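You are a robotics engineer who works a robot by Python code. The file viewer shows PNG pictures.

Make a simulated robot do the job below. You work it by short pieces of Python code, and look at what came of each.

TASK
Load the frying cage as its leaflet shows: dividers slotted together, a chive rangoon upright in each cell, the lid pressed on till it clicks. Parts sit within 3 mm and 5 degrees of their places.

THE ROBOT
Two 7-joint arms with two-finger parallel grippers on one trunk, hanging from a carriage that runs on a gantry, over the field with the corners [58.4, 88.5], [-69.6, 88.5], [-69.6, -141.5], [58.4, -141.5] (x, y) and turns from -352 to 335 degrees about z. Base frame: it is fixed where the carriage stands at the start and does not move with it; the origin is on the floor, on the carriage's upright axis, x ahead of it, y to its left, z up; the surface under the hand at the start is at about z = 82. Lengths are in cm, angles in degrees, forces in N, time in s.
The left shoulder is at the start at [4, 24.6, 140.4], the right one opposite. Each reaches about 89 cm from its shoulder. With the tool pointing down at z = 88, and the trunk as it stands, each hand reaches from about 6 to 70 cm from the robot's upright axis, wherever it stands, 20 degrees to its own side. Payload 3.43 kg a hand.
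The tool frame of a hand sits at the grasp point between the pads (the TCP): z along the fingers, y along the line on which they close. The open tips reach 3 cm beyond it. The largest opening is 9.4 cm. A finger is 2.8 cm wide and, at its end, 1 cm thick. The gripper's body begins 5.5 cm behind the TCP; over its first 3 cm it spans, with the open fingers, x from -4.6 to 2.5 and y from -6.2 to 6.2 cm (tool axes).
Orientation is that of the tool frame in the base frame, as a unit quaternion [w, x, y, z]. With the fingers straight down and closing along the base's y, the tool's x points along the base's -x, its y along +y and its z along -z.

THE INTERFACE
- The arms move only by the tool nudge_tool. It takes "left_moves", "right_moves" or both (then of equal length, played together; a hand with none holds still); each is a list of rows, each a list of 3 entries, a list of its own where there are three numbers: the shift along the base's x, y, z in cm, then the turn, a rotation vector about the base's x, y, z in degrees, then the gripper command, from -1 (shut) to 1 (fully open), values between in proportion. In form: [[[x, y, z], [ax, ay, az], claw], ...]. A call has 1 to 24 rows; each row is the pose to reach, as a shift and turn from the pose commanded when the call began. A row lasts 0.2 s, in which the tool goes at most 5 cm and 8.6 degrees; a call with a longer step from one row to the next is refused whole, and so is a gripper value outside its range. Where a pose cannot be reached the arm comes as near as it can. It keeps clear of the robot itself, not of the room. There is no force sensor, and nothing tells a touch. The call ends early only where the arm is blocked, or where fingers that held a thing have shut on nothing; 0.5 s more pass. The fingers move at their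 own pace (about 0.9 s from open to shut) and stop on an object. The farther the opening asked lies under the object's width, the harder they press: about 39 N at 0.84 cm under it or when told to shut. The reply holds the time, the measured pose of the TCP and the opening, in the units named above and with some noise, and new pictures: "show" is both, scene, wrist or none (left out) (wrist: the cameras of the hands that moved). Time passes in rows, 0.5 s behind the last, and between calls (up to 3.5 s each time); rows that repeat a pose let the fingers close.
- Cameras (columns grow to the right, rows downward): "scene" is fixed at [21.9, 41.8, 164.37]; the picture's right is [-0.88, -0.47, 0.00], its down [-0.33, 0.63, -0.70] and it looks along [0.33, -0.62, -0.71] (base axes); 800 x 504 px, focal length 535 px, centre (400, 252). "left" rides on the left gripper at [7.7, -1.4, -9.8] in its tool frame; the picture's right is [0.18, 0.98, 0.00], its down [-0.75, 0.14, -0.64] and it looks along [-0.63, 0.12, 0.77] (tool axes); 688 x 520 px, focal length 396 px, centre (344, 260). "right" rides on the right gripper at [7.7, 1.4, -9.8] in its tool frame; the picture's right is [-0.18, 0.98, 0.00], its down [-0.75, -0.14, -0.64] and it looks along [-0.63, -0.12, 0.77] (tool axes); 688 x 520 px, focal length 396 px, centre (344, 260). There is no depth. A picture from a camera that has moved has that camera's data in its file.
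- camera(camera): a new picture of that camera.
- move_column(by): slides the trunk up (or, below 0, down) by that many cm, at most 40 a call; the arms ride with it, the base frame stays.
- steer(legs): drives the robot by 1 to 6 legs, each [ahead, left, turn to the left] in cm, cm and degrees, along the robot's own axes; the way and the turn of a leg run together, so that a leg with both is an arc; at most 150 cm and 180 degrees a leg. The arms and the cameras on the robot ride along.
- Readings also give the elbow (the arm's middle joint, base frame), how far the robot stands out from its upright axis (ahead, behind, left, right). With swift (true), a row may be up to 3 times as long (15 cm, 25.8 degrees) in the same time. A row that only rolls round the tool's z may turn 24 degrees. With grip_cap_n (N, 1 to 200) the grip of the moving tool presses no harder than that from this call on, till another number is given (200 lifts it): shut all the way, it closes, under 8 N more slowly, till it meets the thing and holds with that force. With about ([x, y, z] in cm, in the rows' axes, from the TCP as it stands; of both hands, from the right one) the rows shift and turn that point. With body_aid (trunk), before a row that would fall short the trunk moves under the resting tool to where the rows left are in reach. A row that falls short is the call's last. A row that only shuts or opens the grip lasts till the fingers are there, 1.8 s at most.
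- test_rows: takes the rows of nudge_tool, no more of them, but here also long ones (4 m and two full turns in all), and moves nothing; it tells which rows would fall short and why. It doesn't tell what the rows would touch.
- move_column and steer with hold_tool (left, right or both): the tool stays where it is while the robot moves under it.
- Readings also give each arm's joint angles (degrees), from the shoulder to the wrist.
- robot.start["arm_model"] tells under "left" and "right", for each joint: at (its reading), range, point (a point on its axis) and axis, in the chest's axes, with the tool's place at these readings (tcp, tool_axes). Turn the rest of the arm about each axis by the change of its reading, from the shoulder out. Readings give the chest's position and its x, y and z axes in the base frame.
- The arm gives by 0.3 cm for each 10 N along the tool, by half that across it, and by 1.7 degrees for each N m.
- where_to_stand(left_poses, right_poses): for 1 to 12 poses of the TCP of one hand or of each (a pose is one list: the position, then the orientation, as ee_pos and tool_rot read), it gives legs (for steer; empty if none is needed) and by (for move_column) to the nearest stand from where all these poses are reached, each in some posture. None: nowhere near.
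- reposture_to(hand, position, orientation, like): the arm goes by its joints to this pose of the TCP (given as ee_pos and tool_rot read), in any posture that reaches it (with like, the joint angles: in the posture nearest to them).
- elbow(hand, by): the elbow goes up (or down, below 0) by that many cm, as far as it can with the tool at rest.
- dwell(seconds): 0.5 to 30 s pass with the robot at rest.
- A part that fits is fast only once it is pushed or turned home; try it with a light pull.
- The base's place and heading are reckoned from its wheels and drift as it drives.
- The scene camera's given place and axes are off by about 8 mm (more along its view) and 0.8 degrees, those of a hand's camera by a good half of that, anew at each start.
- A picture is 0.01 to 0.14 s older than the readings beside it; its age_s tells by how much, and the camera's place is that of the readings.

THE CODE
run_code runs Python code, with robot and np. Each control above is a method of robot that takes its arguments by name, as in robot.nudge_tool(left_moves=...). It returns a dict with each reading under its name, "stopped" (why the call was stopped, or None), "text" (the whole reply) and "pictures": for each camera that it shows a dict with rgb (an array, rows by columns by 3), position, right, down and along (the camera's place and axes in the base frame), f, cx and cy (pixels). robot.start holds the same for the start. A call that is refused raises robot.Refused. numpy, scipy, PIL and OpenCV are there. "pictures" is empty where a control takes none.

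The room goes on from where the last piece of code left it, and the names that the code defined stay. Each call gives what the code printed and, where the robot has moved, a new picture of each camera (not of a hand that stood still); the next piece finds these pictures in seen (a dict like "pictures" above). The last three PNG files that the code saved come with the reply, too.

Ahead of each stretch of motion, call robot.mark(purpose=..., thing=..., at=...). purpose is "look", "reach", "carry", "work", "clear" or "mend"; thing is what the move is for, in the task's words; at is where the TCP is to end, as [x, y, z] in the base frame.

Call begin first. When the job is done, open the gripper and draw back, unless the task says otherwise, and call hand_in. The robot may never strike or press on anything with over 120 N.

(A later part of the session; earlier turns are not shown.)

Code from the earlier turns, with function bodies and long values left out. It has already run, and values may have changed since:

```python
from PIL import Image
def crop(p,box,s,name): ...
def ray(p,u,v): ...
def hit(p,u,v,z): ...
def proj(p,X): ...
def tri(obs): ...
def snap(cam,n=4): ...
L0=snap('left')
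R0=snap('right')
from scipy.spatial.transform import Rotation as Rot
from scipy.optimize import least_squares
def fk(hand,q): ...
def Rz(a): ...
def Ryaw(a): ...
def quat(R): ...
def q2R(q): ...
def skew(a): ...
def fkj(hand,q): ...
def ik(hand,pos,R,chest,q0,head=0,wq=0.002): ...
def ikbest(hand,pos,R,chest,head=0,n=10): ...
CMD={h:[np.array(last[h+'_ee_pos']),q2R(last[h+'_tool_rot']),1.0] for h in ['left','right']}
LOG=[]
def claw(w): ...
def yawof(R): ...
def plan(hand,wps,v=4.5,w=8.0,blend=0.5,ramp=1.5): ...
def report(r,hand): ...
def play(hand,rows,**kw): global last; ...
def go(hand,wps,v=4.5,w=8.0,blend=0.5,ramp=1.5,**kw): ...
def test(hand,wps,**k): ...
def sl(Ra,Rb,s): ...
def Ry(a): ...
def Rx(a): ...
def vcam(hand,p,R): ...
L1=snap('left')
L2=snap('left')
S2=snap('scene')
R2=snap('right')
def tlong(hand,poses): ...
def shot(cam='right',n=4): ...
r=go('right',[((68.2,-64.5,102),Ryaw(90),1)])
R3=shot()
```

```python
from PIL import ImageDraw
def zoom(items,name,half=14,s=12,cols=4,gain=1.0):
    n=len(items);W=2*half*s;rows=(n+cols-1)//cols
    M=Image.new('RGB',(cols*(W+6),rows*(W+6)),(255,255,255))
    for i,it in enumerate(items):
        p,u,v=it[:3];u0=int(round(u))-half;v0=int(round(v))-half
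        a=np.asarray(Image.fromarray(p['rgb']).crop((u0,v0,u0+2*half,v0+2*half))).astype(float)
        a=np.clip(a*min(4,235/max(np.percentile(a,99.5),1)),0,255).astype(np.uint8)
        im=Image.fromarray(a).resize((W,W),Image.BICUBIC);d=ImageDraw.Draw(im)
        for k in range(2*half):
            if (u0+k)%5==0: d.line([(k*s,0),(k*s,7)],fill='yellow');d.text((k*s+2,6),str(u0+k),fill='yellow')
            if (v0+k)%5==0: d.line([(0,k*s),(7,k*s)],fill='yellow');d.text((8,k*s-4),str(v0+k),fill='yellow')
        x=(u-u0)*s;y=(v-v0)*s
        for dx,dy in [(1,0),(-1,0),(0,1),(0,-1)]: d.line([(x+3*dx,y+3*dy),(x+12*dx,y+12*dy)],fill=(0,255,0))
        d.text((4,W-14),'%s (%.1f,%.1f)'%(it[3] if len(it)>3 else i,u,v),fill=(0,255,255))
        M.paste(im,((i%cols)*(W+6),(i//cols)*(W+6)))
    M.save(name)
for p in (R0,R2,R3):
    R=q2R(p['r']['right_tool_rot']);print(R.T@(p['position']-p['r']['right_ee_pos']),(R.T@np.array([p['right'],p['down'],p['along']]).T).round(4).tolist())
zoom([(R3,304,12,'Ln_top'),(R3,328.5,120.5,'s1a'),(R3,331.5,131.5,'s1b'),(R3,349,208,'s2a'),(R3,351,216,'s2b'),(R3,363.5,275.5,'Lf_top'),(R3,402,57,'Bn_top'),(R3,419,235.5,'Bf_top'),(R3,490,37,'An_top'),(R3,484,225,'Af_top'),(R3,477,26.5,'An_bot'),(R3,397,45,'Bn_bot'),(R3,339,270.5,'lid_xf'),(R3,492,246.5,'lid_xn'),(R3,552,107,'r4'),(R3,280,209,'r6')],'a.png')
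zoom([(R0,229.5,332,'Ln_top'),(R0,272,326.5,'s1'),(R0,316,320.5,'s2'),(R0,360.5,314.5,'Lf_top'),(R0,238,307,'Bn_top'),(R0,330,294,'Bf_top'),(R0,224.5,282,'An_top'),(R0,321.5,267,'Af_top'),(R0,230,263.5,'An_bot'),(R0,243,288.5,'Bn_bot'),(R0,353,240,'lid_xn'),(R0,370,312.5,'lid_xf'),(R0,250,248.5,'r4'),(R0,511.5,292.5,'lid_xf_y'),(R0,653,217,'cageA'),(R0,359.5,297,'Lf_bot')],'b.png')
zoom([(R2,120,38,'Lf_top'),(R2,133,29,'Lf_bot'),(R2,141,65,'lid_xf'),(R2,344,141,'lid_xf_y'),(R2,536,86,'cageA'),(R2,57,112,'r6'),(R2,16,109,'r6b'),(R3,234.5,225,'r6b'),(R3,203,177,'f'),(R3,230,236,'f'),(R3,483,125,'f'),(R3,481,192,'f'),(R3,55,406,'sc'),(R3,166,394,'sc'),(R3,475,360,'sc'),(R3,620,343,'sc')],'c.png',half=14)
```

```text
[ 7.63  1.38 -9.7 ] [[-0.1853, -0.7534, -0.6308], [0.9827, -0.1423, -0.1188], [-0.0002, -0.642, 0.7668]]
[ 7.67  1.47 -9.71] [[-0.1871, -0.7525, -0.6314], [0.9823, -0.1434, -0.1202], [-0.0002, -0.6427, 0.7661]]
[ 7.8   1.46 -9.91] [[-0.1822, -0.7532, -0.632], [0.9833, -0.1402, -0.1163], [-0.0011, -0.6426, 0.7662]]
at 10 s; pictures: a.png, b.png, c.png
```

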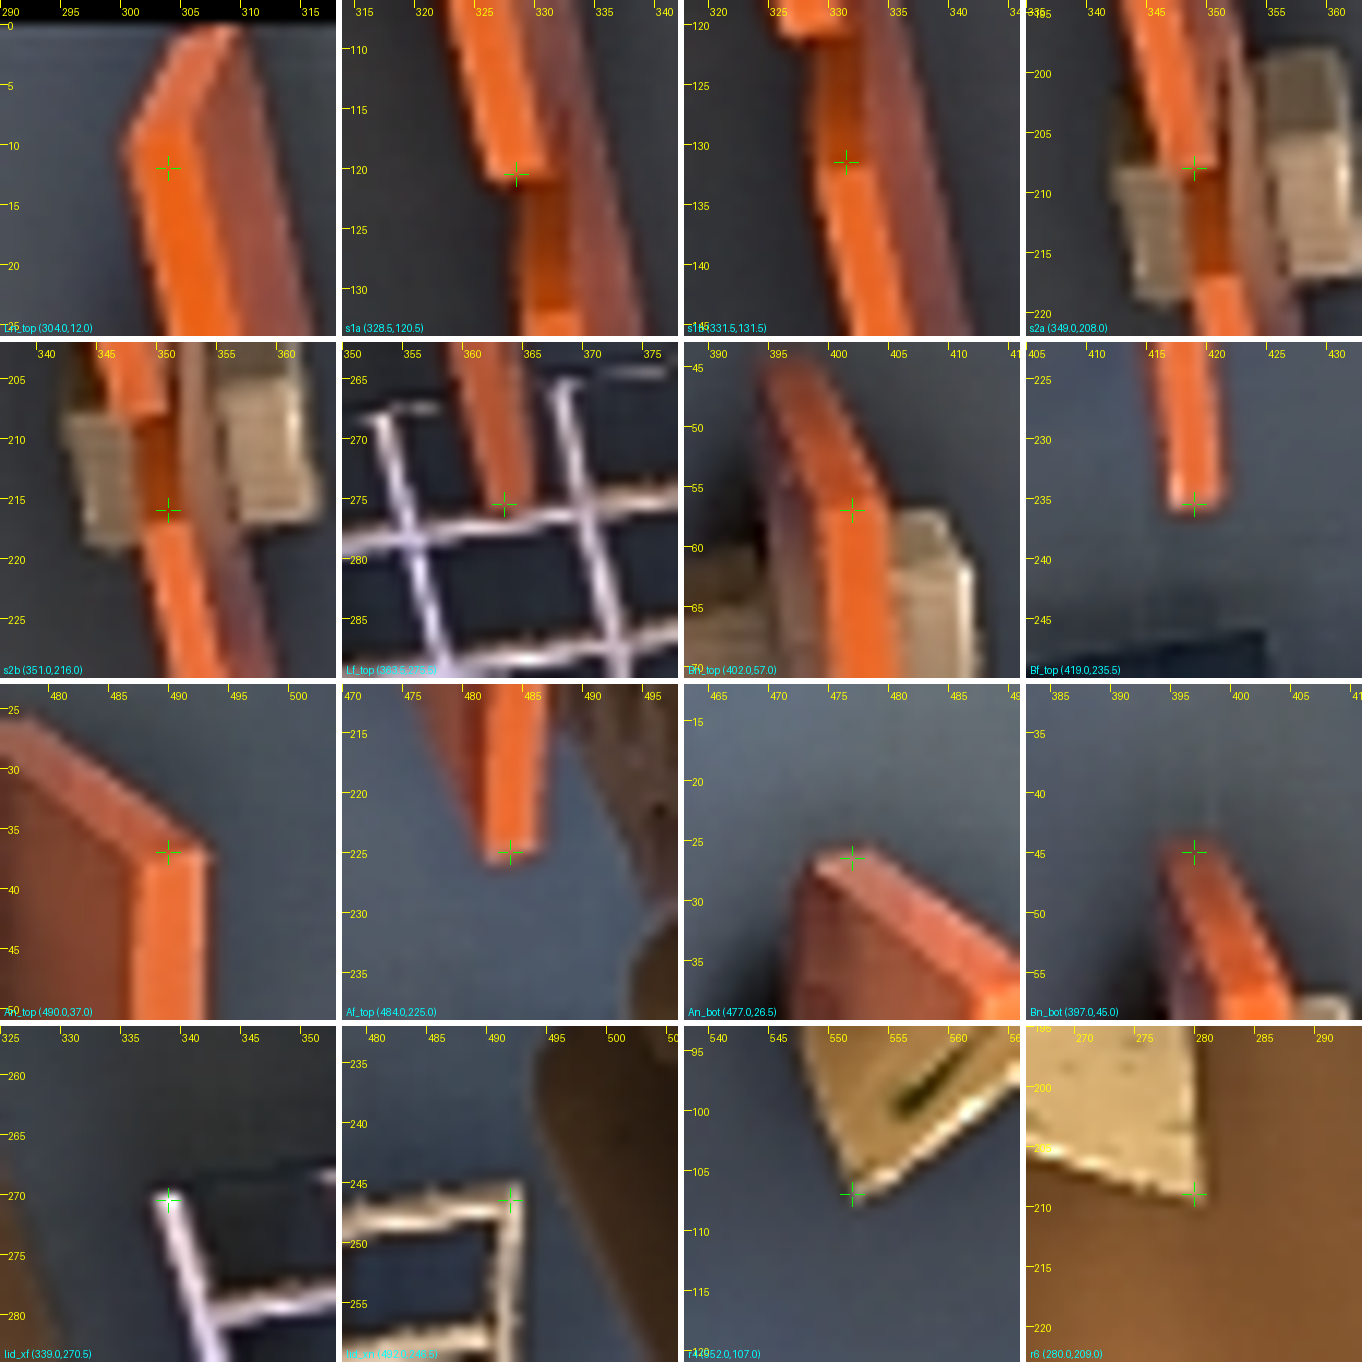

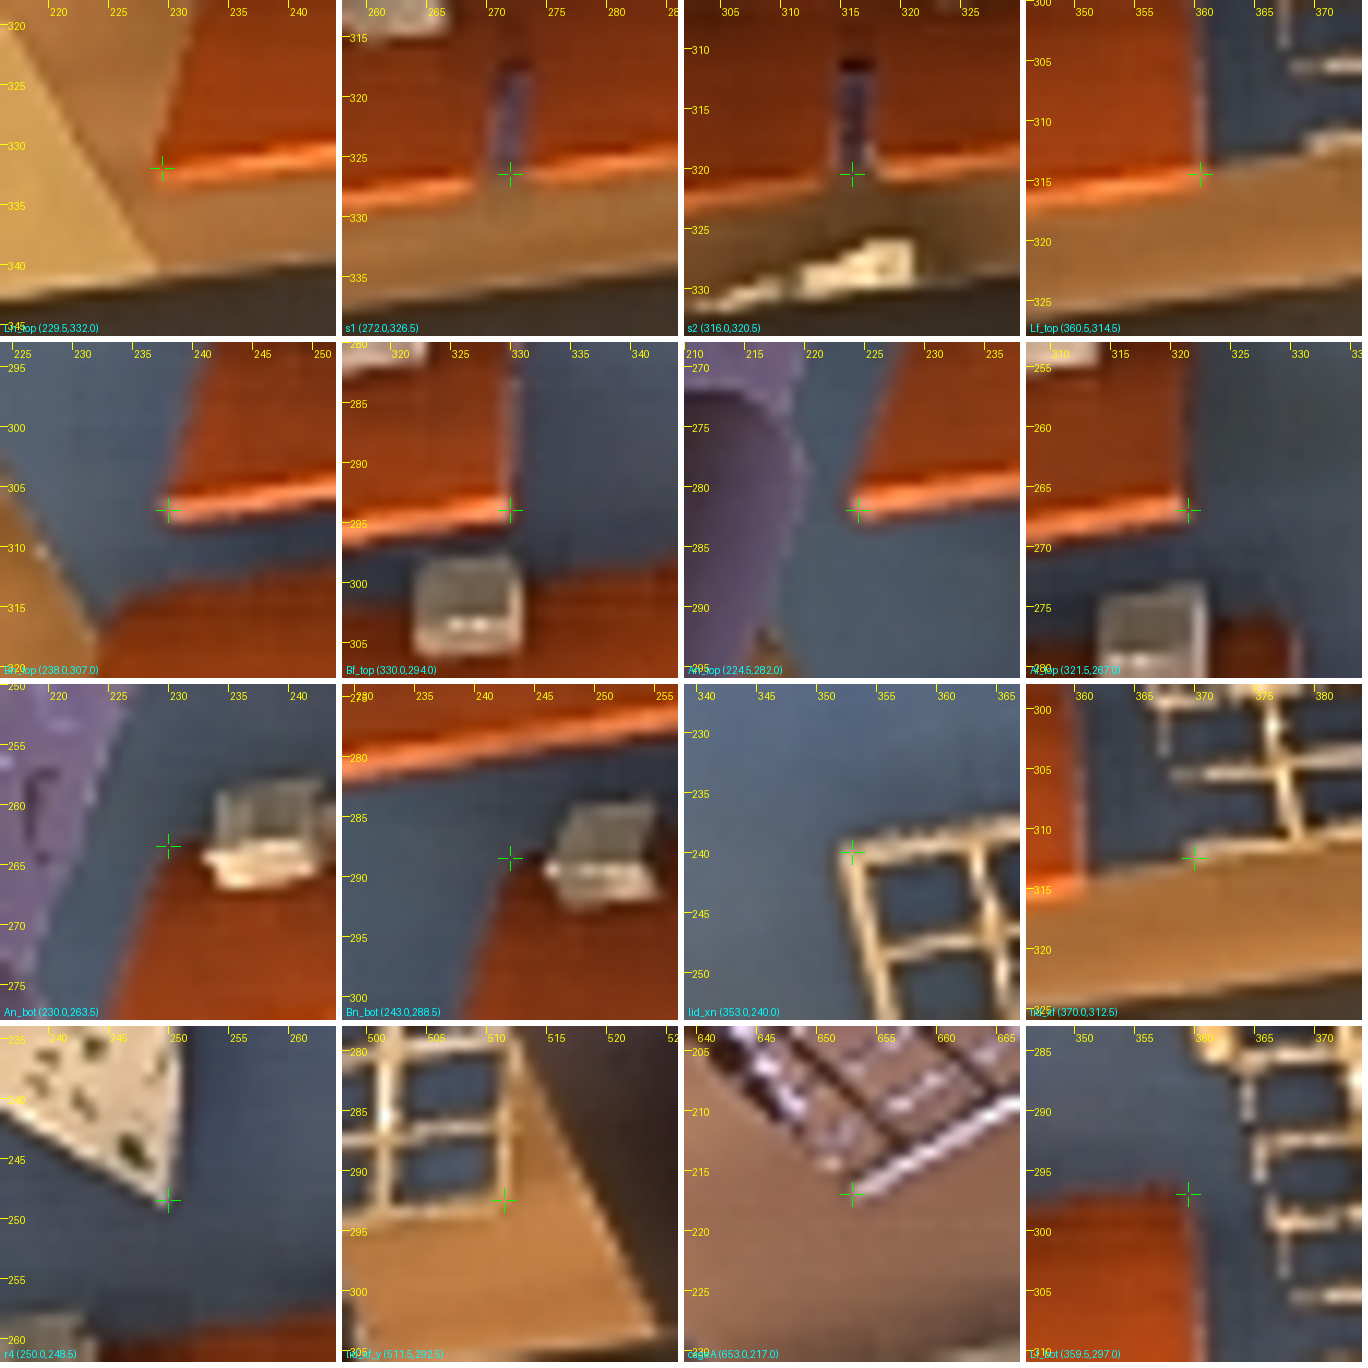

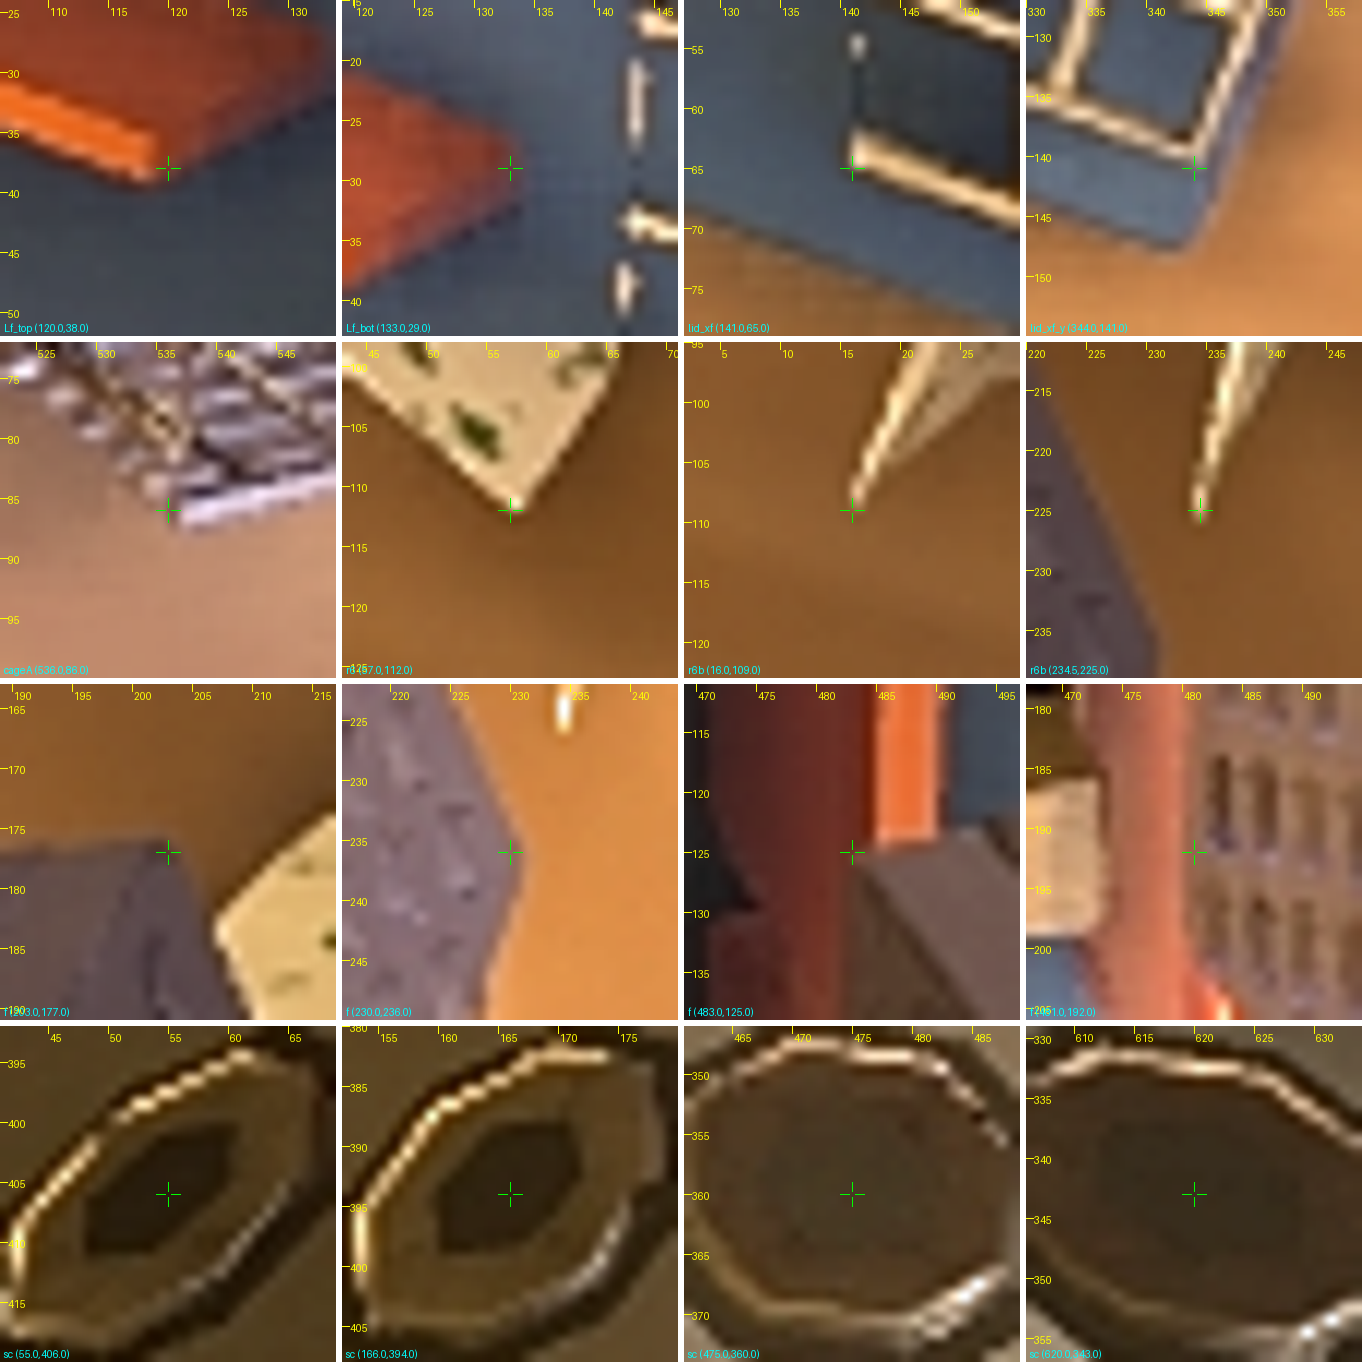

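```python
print(seen['right']['position'],R3['position'])
def nomR(s):
    M=np.array([[-.185*s,.9827,0],[-.753,-.142*s,-.6425],[-.6314,-.1188*s,.7663]]).T
    U,_,Vt=np.linalg.svd(M);return U@Vt
MN={'right':(np.array([7.7,1.4,-9.8]),nomR(1)),'left':(np.array([7.7,-1.4,-9.8]),nomR(-1))}
def toolpose(p,hand):
    r=p['r'];t1=np.array(r[hand+'_ee_pos']);Ra=q2R(r[hand+'_tool_rot'])
    Rc=np.array([p['right'],p['down'],p['along']]).T;U,_,Vt=np.linalg.svd(Rc);Rb=U@Vt@MN[hand][1].T
    t2=p['position']-Ra@MN[hand][0]
    return .7*t1+.3*t2,sl(Ra,Rb,.4)
V={'R0':(R0,'right',0),'R2':(R2,'right',1),'R3':(R3,'right',1)}
OB={'R3':dict(Ln_top=(303.2,9.6),s1a=(328.6,121.0),s1b=(331.2,131.9),s2a=(348.6,208.1),s2b=(350.8,216.9),Lf_top=(364,276),Bn_top=(402.1,56.5),Bf_top=(419.1,236),An_top=(490.3,37),Af_top=(484.1,225.4),An_bot=(476.3,26.2),Bn_bot=(396.8,44.3),lid1=(339,270.3),lid2=(492.1,246.8),r4=(552,107.2),r6=(280,209),r6b=(234.4,225.6)),
'R0':dict(Ln_top=(229,332.5),s1a=(269,327.3),s1b=(273.3,326.7),s2a=(313.8,321.3),s2b=(318.2,320.5),Lf_top=(360.8,315),Bn_top=(237.5,307),Bf_top=(330.2,293.9),An_top=(224,281.8),Af_top=(321.3,266.7),lid2=(352.9,240.1),lid1=(369.5,312),r4=(249.8,248.7),lid3=(511.5,293),cageA=(653,216.9),Lf_bot=(359.5,297.2)),
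'R2':dict(Lf_top=(118.8,37.4),Lf_bot=(134.2,29),lid1=(141.2,63.7),lid3=(343.6,139.6),cageA=(536.5,86.4),r6=(57.4,112.2),r6b=(16,108.8))}
TOOLOB=[('f',1,-1,9.4,203.2,175.8),('f',-1,-1,9.4,231.5,237),('f',1,1,9.4,483,124.6),('f',-1,1,9.4,480,199),('s',0,-1,0,54,405.5),('s',1,-1,0,166,393.4),('s',1,1,0,475.2,359.8),('s',0,1,0,620.3,343.3)]
POSE={};CAM={};PT={};MOUNT={}
def mkcam(t,R,m):
    Rc=R@m[1];return dict(position=t+R@m[0],right=Rc[:,0],down=Rc[:,1],along=Rc[:,2],f=395.9,cx=344.,cy=260.)
def rv(v): return Rot.from_rotvec(np.radians(v)).as_matrix()
def BA(extra=None,verbose=True):
    vs=list(V);base={k:toolpose(V[k][0],V[k][1]) for k in vs}
    cnt={}
    for k in vs:
        for n in OB[k]: cnt.setdefault(n,[]).append(k)
    names=[n for n in cnt if len(cnt[n])>1]
    X0=[tri([(V[k][0],*OB[k][n]) for k in cnt[n]])[0] for n in names]
    x0=np.r_[np.zeros(15),[1.4,3,2.5,-6.5,5,2.7],np.zeros(6*len(vs)),np.ravel(X0)]
    def unpack(x):
        m={h:(MN[h][0]+x[6*i:6*i+3],rv(x[6*i+3:6*i+6])@MN[h][1]) for i,h in enumerate(['right','left'])}
        cams={};poses={}
        for i,k in enumerate(vs):
            d=x[21+6*i:27+6*i];t=base[k][0]+d[:3];R=rv(d[3:])@base[k][1]
            if V[k][2]==0: t=Rz(x[14])@t+[x[12],x[13],0];R=Rz(x[14])@R
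            cams[k]=mkcam(t,R,m[V[k][1]]);poses[k]=(t,R)
        return m,cams,poses,dict(zip(names,x[21+6*len(vs):].reshape(-1,3)))
    def f(x,show=False):
        m,cams,poses,X=unpack(x);res=[x[:15]/([.4]*3+[.45]*3+[.4]*3+[.45]*3+[.4,.4,.4]),(x[15:21]-x0[15:21])/[.15,.04,.1,2,2,2]]
        for i,k in enumerate(vs):
            res.append(x[21+6*i:27+6*i]/([.045]*3+[.08]*3))
            ns=[n for n in OB[k] if n in X]
            if not ns: continue
            e=proj(cams[k],[X[n] for n in ns])-[OB[k][n] for n in ns];res.append(e.ravel()/.45)
            if show: print(k,'rms %.2f'%np.sqrt((e**2).mean()),x[21+6*i:27+6*i],[(n,a.round(1)) for n,a in zip(ns,e) if np.abs(a).max()>1.1])
        c=mkcam(np.zeros(3),np.eye(3),m['right'])
        for kind,a,s,w,uu,vv in TOOLOB:
            Xp=[a*x[15],s*w/2,x[16]] if kind=='f' else [x[17],s*x[19+a],x[18]]
            e=proj(c,Xp)-[uu,vv];res.append(e/1.5)
            if show and np.abs(e).max()>1.5: print(kind,a,s,e)
        if extra: res.append(np.array(extra(X)))
        return np.concatenate(res)
    r=least_squares(f,x0,loss='soft_l1',f_scale=2);f(r.x,verbose)
    m,cams,poses,X=unpack(r.x)
    for k in cams: cams[k]['rgb']=V[k][0]['rgb']
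    MOUNT.update(m);CAM.update(cams);POSE.update(poses);PT.update(X)
    sd=np.sqrt(np.diag(np.linalg.pinv(r.jac.T@r.jac)))
    print('mountR',r.x[:6],'+-',sd[:6],'\nmountL',r.x[6:12],'odo',r.x[12:15],'tool',r.x[15:21])
    return dict(zip(names,sd[21+6*len(vs):].reshape(-1,3)))
def ex1(X):
    z=np.array([X[n][2] for n in ['Ln_top','s1a','s1b','s2a','s2b','Lf_top','Bn_top','Bf_top','An_top','Af_top']])
    z2=np.array([X[n][2] for n in ['lid1','lid2','lid3']])
    return np.r_[(z-z.mean())/.03,(z2-z2.mean())/.03]
sd=BA(ex1)
for n in PT: print(n,PT[n],sd[n])
```

```text
[ 66.7  -72.27 112.03] [ 66.7  -72.27 112.03]
R0 rms 0.24 [-0.   -0.   -0.01 -0.03  0.02  0.01] []
R2 rms 10.88 [-0.01  0.01 -0.04  0.11  0.05 -0.13] [('Lf_top', array([-0.2,  1.3])), ('r6', array([  0.2, -40.3])), ('r6b', array([ 0.2, -5.1]))]
R3 rms 0.37 [ 0.01 -0.01  0.06  0.01 -0.05  0.07] [('r6', array([-1.2,  0.4]))]
mountR [-0.83 -0.17  0.43 -0.16  0.08  0.  ] +- [0.06 0.04 0.08 0.11 0.16 0.15] 
mountL [ 0.  0. -0.  0.  0. -0.] odo [-0.11 -0.18  0.15] tool [ 1.37  3.    2.48 -6.35  3.81  2.09]
Ln_top [ 69.67 -68.48  86.27] [0.07 0.07 0.14]
s1a [ 69.58 -62.24  86.28] [0.06 0.07 0.14]
s1b [ 69.56 -61.51  86.28] [0.06 0.07 0.14]
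s2a [ 69.48 -55.49  86.27] [0.07 0.08 0.14]
s2b [ 69.44 -54.73  86.29] [0.07 0.08 0.14]
Lf_top [ 69.31 -48.52  86.29] [0.08 0.09 0.13]
Bn_top [ 64.59 -65.17  86.29] [0.07 0.07 0.14]
Bf_top [ 64.44 -51.93  86.28] [0.07 0.09 0.14]
An_top [ 59.59 -65.26  86.29] [0.08 0.07 0.14]
Af_top [ 59.41 -52.04  86.29] [0.08 0.09 0.13]
lid2 [ 57.86 -47.62  83.8 ] [0.09 0.1  0.14]
lid1 [ 71.72 -47.44  83.8 ] [0.08 0.09 0.14]
r4 [ 55.33 -60.3   85.77] [0.09 0.09 0.14]
lid3 [ 71.41 -26.74  83.81] [0.11 0.12 0.14]
cageA [ 59.   -12.57  86.38] [0.13 0.19 0.21]
Lf_bot [ 69.12 -48.53  82.97] [0.11 0.1  0.2 ]
r6 [ 75.44 -54.85  83.72] [0.11 0.09 0.16]
r6b [ 77.91 -56.42  87.66] [0.09 0.09 0.15]
at 10 s; pictures: none, as the robot has not moved
```

```python
OB['R2']['r6b']=(57.4,112.2);del OB['R2']['r6']
sd=BA(ex1)
for n in PT: print(n,PT[n],sd[n])
print(hit(CAM['R3'],*OB['R3']['An_bot'],82.9),hit(CAM['R3'],*OB['R3']['Bn_bot'],82.9))
crop(R0,(215,240,375,340),8,'a.png')
```

```text
R0 rms 0.22 [-0.   -0.   -0.02 -0.01  0.03  0.01] []
R2 rms 0.24 [-0.    0.01 -0.01  0.04  0.02 -0.03] []
R3 rms 0.13 [ 0.   -0.01  0.03  0.02 -0.02  0.01] []
mountR [-0.82 -0.17  0.44 -0.13  0.02 -0.07] +- [0.06 0.04 0.08 0.11 0.16 0.14] 
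mountL [-0. -0. -0.  0.  0.  0.] odo [-0.04 -0.13  0.07] tool [ 1.37  3.    2.48 -6.33  3.82  2.1 ]
Ln_top [ 69.66 -68.46  86.33] [0.06 0.07 0.13]
s1a [ 69.57 -62.24  86.33] [0.06 0.07 0.13]
s1b [ 69.55 -61.52  86.34] [0.06 0.07 0.13]
s2a [ 69.46 -55.51  86.33] [0.06 0.08 0.13]
s2b [ 69.43 -54.74  86.34] [0.06 0.08 0.13]
Lf_top [ 69.34 -48.53  86.33] [0.06 0.08 0.13]
Bn_top [ 64.59 -65.17  86.34] [0.07 0.07 0.13]
Bf_top [ 64.43 -51.96  86.34] [0.07 0.08 0.13]
An_top [ 59.61 -65.26  86.35] [0.08 0.07 0.13]
Af_top [ 59.42 -52.06  86.34] [0.08 0.09 0.13]
lid2 [ 57.87 -47.64  83.84] [0.08 0.1  0.13]
lid1 [ 71.77 -47.44  83.85] [0.07 0.08 0.13]
r4 [ 55.35 -60.31  85.81] [0.08 0.08 0.13]
lid3 [ 71.46 -26.76  83.85] [0.11 0.11 0.14]
cageA [ 59.   -12.65  86.45] [0.13 0.17 0.2 ]
Lf_bot [ 69.29 -48.58  82.89] [0.1  0.09 0.19]
Traceback (most recent call last):
  File "code21", line 4, in <module>
    for n in PT: print(n,PT[n],sd[n])
                               ~~^^^
KeyError: 'r6'
at 10 s; pictures: none, as the robot has not moved
```

```python
PT.pop('r6',None)
def here(g,hand='right'): return (CMD[hand][0],None,g)
robot.mark(purpose='reach',thing='long divider',at=[69.5,-58.5,87.0])
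r=go('right',[here(claw(2.6)),((69.5,-58.5,92.5),Ryaw(90.9),None,2.2),((69.5,-58.5,87.0),None,None,2.0)],blend=0.7)
R4=shot();V['R4']=(R4,'right',1)
def camof(p,hand='right'):
    c=mkcam(*toolpose(p,hand),MOUNT[hand]);c['rgb']=p['rgb'];return c
def predict(p,names,name='a.png',hand='right'):
    c=camof(p,hand);it=[]
    for n in names:
        uv=proj(c,PT[n])
        if 2<uv[0]<686 and 2<uv[1]<370: it.append((p,*uv,n))
    zoom(it,name)
predict(R4,list(PT))
```

```text
t 12.6 stop None pos [69.46, -58.3, 87.1] cmd [ 69.5 -58.5  87. ] yaw 90.65 roterr [-0.   -0.   -0.25] grip 2.55 
  q [3.2, 74.9, -35.8, 56.4, -54.7, 4.2, 5.3] elbow [46.16, -55.8, 129.94] chest [9.28, -11.94, 140.35]
at 13 s; pictures: scene, right, a.png
```

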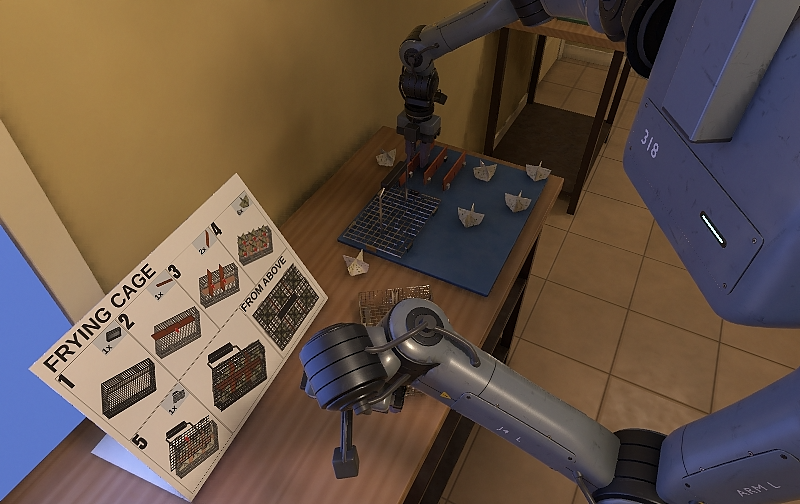

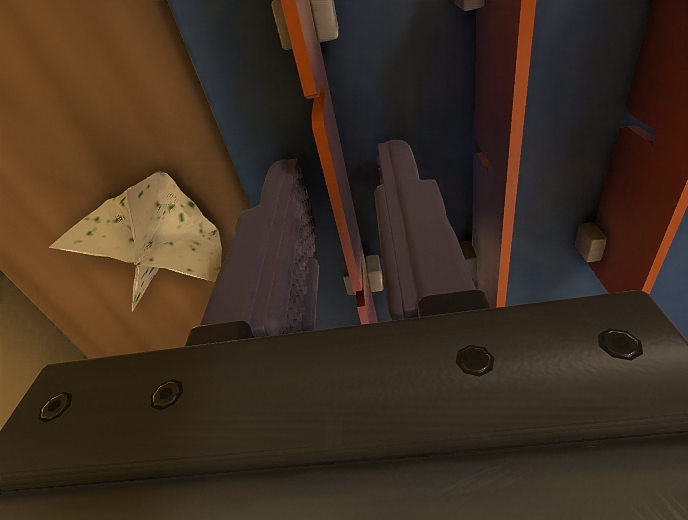

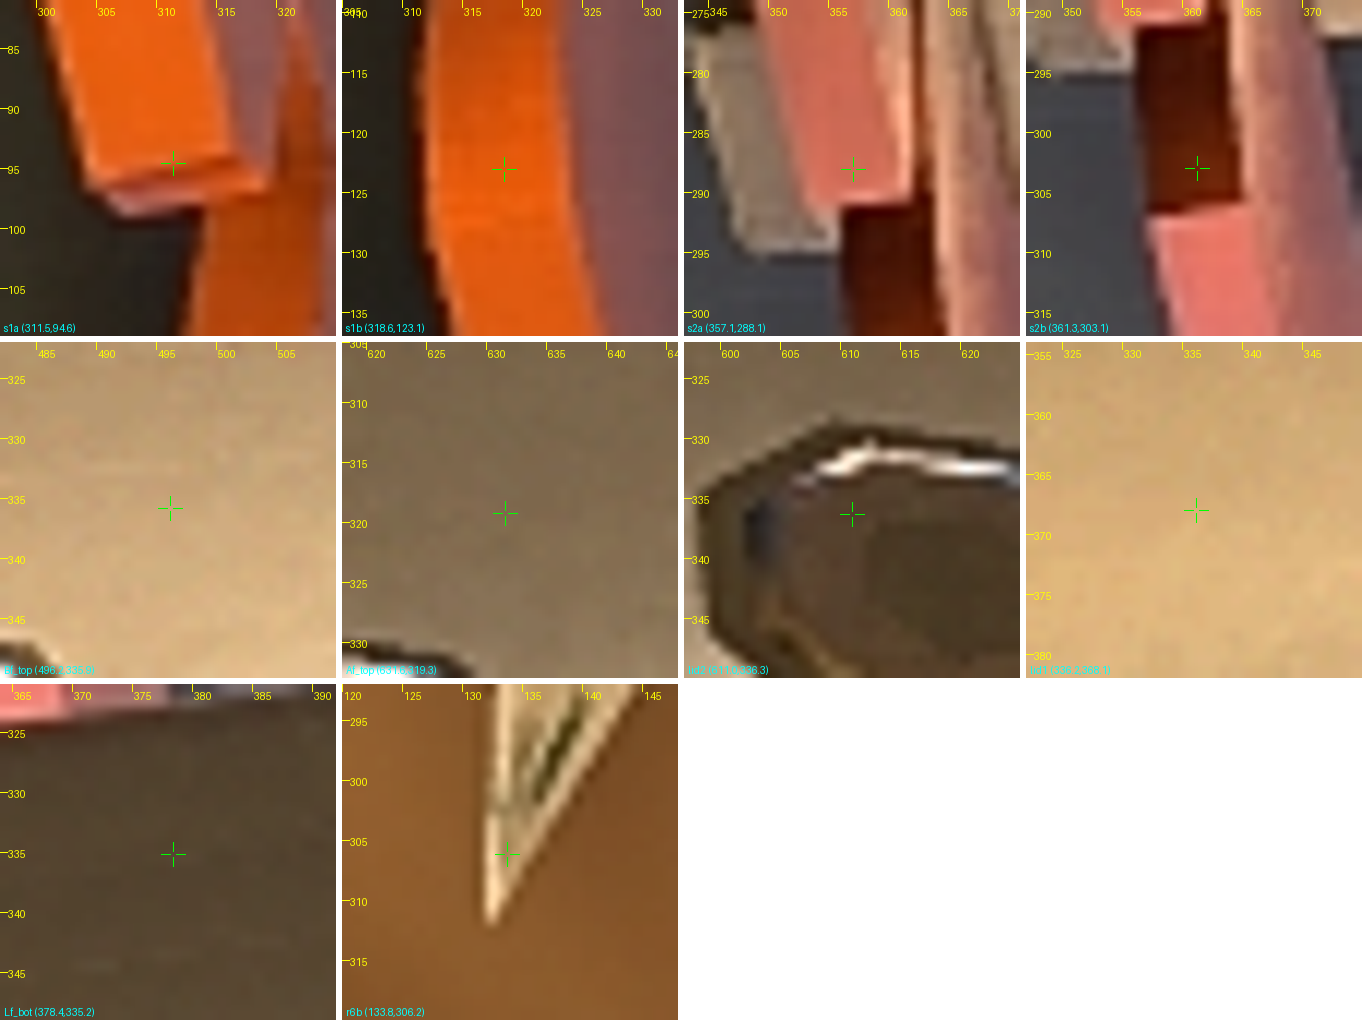

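```python
def toolpose(p,hand,show=False):
    r=p['r'];t1=np.array(r[hand+'_ee_pos']);Ra=q2R(r[hand+'_tool_rot'])
    Rc=np.array([p['right'],p['down'],p['along']]).T;U,_,Vt=np.linalg.svd(Rc);Rb=U@Vt@MN[hand][1].T
    t2=p['position']-Ra@MN[hand][0]
    if show: print('read',t1,'%.2f'%yawof(Ra),'cam',t2,'%.2f'%yawof(Rb),np.degrees(Rot.from_matrix(Rb@Ra.T).as_rotvec()))
    return .5*t1+.5*t2,sl(Ra,Rb,.5)
for p in (R0,R2,R3,R4): toolpose(p,'right',True)
OB['R4']=dict(s1a=(310.2,95.3),s2a=(357.5,291),s2b=(361.2,306.5),r6b=(132.4,312),r6=(218,281.5))
zoom([(R4,218,281.5),(R4,49.5,247),(R3,207,183),(R4,297,158),(R4,378,144),(R4,163,172),(R3,252,155)],'a.png')
del OB['R4']['r6']
sd=BA(ex1)
for n in sd: print(n,PT[n],sd[n])
print(POSE['R4'][0])
```

```text
read [ 34.17 -44.34 115.4 ] -0.00 cam [ 34.24 -44.36 115.3 ] -0.02 [ 0.01  0.04 -0.02]
read [ 61.92 -30.75 115.42] 32.88 cam [ 61.91 -30.67 115.33] 32.76 [ 0.01 -0.02 -0.12]
read [ 68.16 -64.47 102.12] 90.00 cam [ 68.1  -64.57 102.23] 90.17 [0.02 0.05 0.17]
read [ 69.46 -58.3   87.1 ] 90.65 cam [ 69.3  -58.29  86.98] 90.66 [0.04 0.07 0.01]
R0 rms 0.21 [ 0.   -0.   -0.01 -0.01  0.02  0.01] []
R2 rms 0.19 [-0.   -0.01 -0.   -0.01  0.01 -0.03] []
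R3 rms 0.28 [-0.01  0.    0.06  0.05 -0.02  0.05] [('r6b', array([-0.2,  1.3]))]
R4 rms 0.13 [ 0.01  0.01 -0.04 -0.02  0.02 -0.03] []
mountR [-0.81 -0.15  0.46 -0.05 -0.05 -0.01] +- [0.05 0.03 0.08 0.09 0.13 0.14] 
mountL [ 0.  0. -0.  0. -0.  0.] odo [ 0.   -0.11  0.08] tool [ 1.36  3.    2.47 -6.31  3.84  2.11]
Ln_top [ 69.64 -68.45  86.45] [0.05 0.06 0.11]
s1a [ 69.56 -62.27  86.45] [0.04 0.05 0.1 ]
s1b [ 69.53 -61.52  86.46] [0.05 0.06 0.1 ]
s2a [ 69.44 -55.53  86.44] [0.04 0.07 0.1 ]
s2b [ 69.42 -54.75  86.46] [0.04 0.07 0.1 ]
Lf_top [ 69.34 -48.55  86.45] [0.05 0.07 0.1 ]
Bn_top [ 64.59 -65.16  86.46] [0.05 0.06 0.1 ]
Bf_top [ 64.44 -51.98  86.45] [0.05 0.08 0.1 ]
An_top [ 59.63 -65.25  86.46] [0.06 0.06 0.1 ]
Af_top [ 59.44 -52.08  86.45] [0.06 0.08 0.1 ]
lid2 [ 57.89 -47.67  83.96] [0.07 0.09 0.11]
lid1 [ 71.76 -47.46  83.97] [0.06 0.07 0.11]
r4 [ 55.38 -60.31  85.91] [0.07 0.07 0.11]
lid3 [ 71.47 -26.84  83.97] [0.1  0.09 0.11]
cageA [ 59.07 -12.73  86.48] [0.12 0.16 0.19]
Lf_bot [ 69.3  -48.61  82.99] [0.09 0.08 0.18]
r6b [ 79.15 -54.54  84.95] [0.06 0.07 0.11]
[ 69.4  -58.29  87.  ]
at 13 s; pictures: a.png
```

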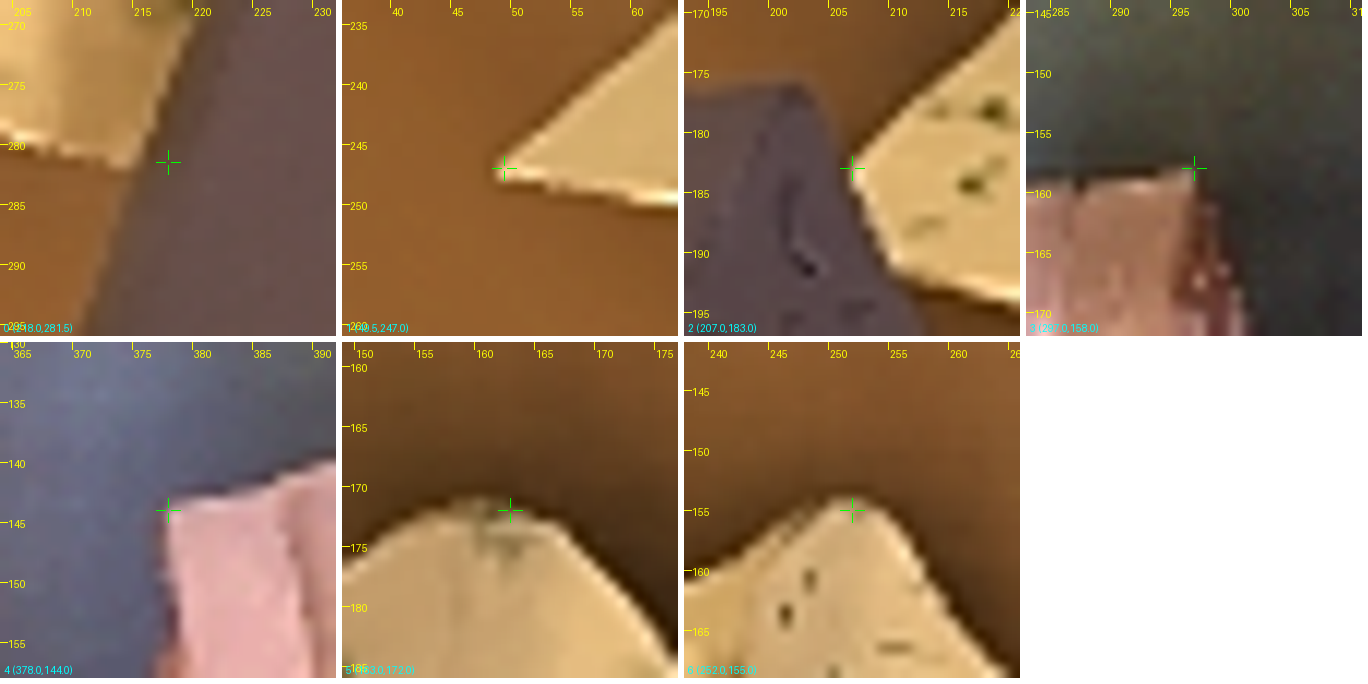

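```python
TOOLOB+=[('f',1,-1,2.55,297.3,158.2),('f',1,1,2.55,377.3,143.5)]
print(tri([(S2,402.5,163.5),(CAM['R2'],172,42)]),tri([(S2,384,185),(CAM['R2'],302,88)]))
robot.mark(purpose='reach',thing='long divider',at=[69.5,-58.5,87.0])
r=play('right',[[[0,0,0],[0,0,0],-1]])
R5=shot()
predict(R5,['s1a','s2a','s2b','r6b'])
```

```text
(array([ 65.21, -41.62,  95.59]), [array([1.1, 0.3]), array([0.5, 4.1])]) (array([ 64.72, -32.78,  96.05]), [array([1.6, 0.6]), array([-0.3,  5.4])])
t 13.5 stop None pos [69.58, -58.38, 87.13] cmd [ 69.5 -58.5  87. ] yaw 90.97 roterr [0.08 0.08 0.07] grip 0.19 
  q [3.2, 75.0, -35.9, 56.5, -54.6, 4.2, 4.9] elbow [46.07, -55.87, 130.0] chest [9.36, -11.92, 140.35]
at 14 s; pictures: scene, right, a.png
```

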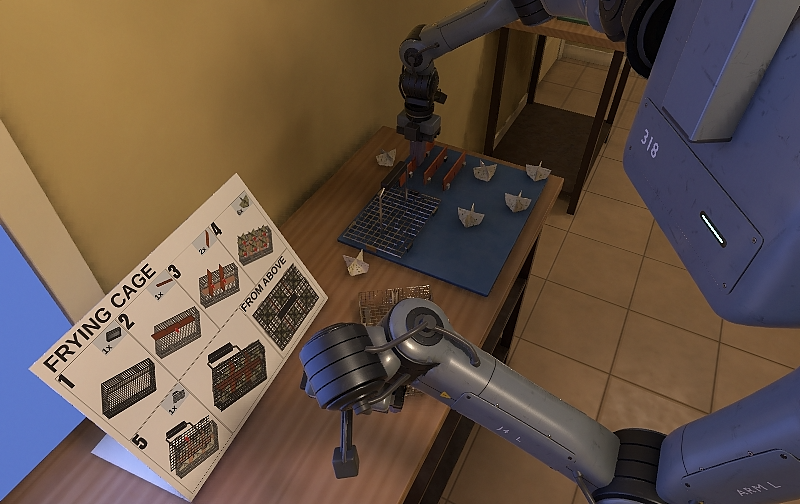

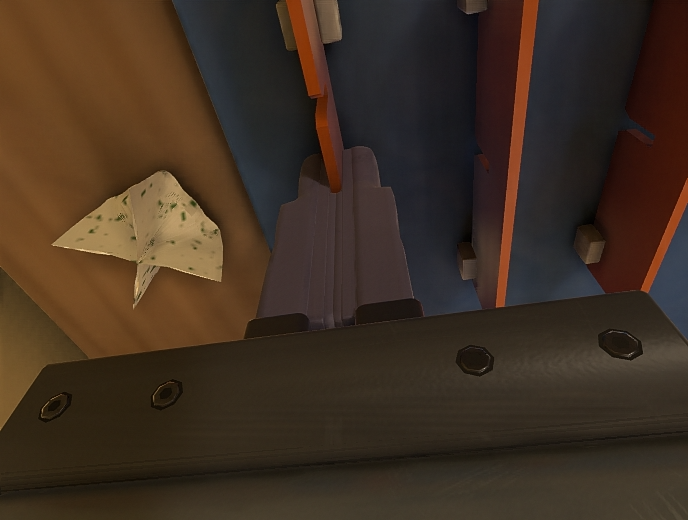

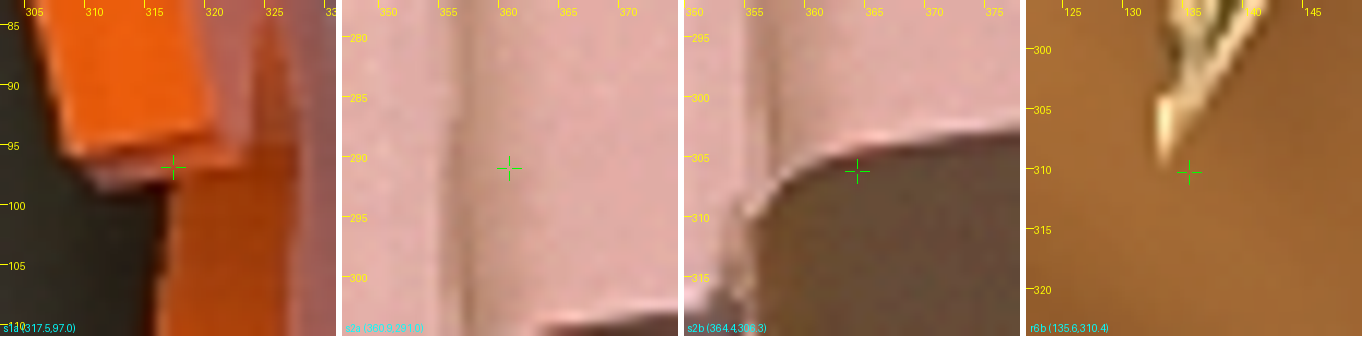

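```python
TC=mkcam(np.zeros(3),np.eye(3),MOUNT['right'])
print('s1a in tool',hit(TC,314.3,94.9,0.6),hit(TC,310.2,95.3,0.55))
robot.mark(purpose='carry',thing='long divider',at=[47.7,-8.3,86.6])
r=go('right',[((69.5,-58.5,91),None,None,2.0),((57,-53,98),Ryaw(100),None),((51.2,-13.3,99.5),Ryaw(125),None)],blend=0.7)
R6=shot();L3=shot('left')
crop(R6,(150,0,560,330),3.3,'a.png')
```

```text
s1a in tool [ 3.96 -0.02  0.6 ] [ 3.99 -0.12  0.55]
t 17.7 stop None pos [51.08, -13.56, 99.42] cmd [ 51.2 -13.3  99.5] yaw 124.97 roterr [-0.   -0.   -0.03] grip 0.19 
  q [62.7, 53.8, -85.9, 121.3, -82.5, -23.0, 63.2] elbow [56.42, -40.87, 129.73] chest [9.34, -11.94, 140.35]
at 18 s; pictures: scene, right, a.png
```

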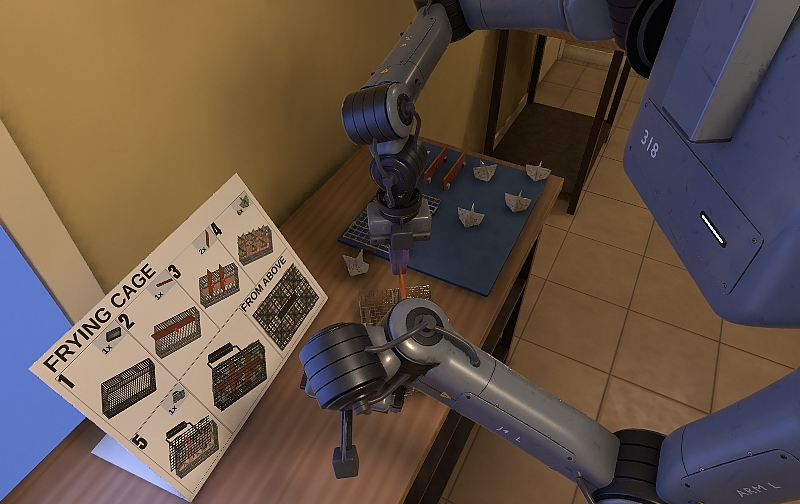

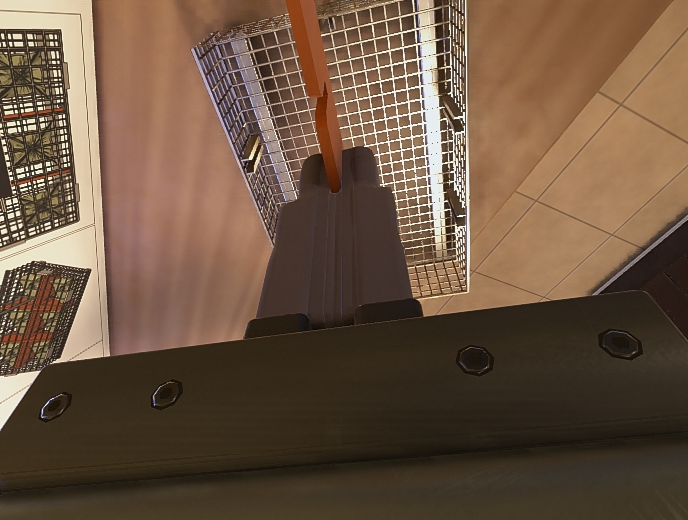

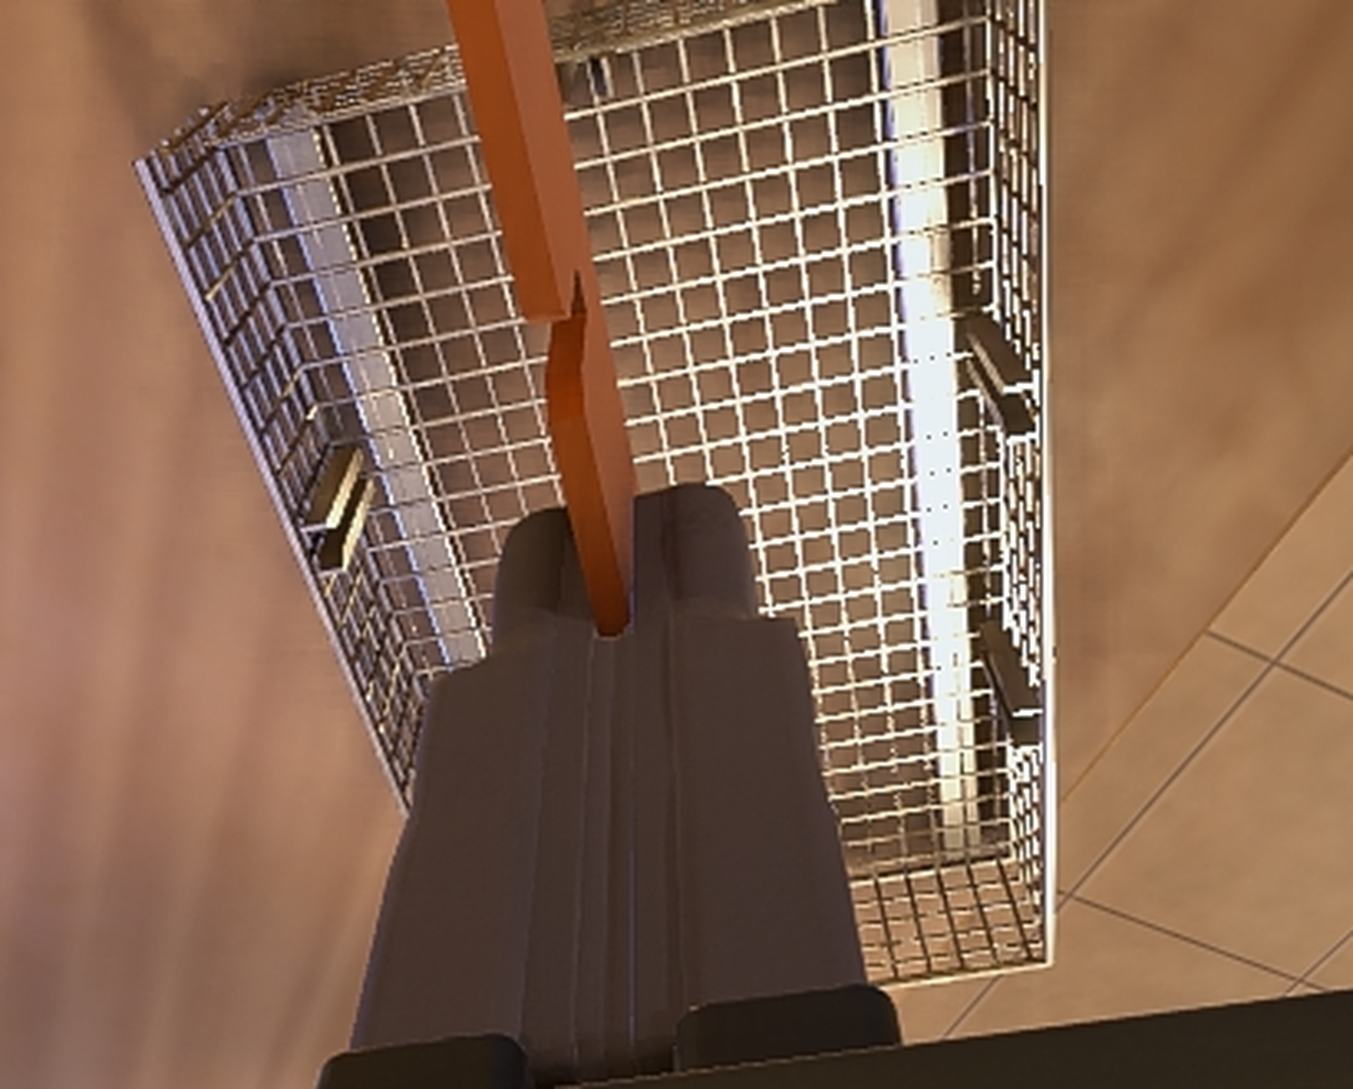

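```python
toolpose(R6,'right',True);toolpose(L2,'left',True);toolpose(L3,'left',True)
zoom([(R6,192,49,'A'),(R6,468.5,292,'C'),(R6,272,243,'AB'),(R6,467,8,'CD'),(R6,418,298,'BC'),(R0,601,139,'D'),(R0,583,125,'Dbot'),(R0,684,82,'CD'),(R0,684,198,'AB'),(R2,684,55,'AB'),(L0,252.5,123.5,'A'),(L0,500.5,3,'B'),(L1,262,95,'C'),(L1,423,223,'D'),(L1,574,163,'A'),(R6,314.3,94.9,'s1a')],'a.png')
crop(L3,(130,60,410,330),5,'b.png')
crop(L1,(250,0,590,240),4,'c.png')
```

```text
read [ 51.08 -13.56  99.42] 124.97 cam [ 51.02 -13.52  99.39] 125.02 [-0.01 -0.07  0.04]
read [ 43.33  12.54 101.38] -74.06 cam [ 43.49  12.6  101.37] -74.12 [ 0.05  0.   -0.06]
read [ 43.57  12.61 101.44] -74.06 cam [ 43.52  12.43 101.28] -74.17 [ 0.05  0.02 -0.12]
at 18 s; pictures: a.png, b.png, c.png
```

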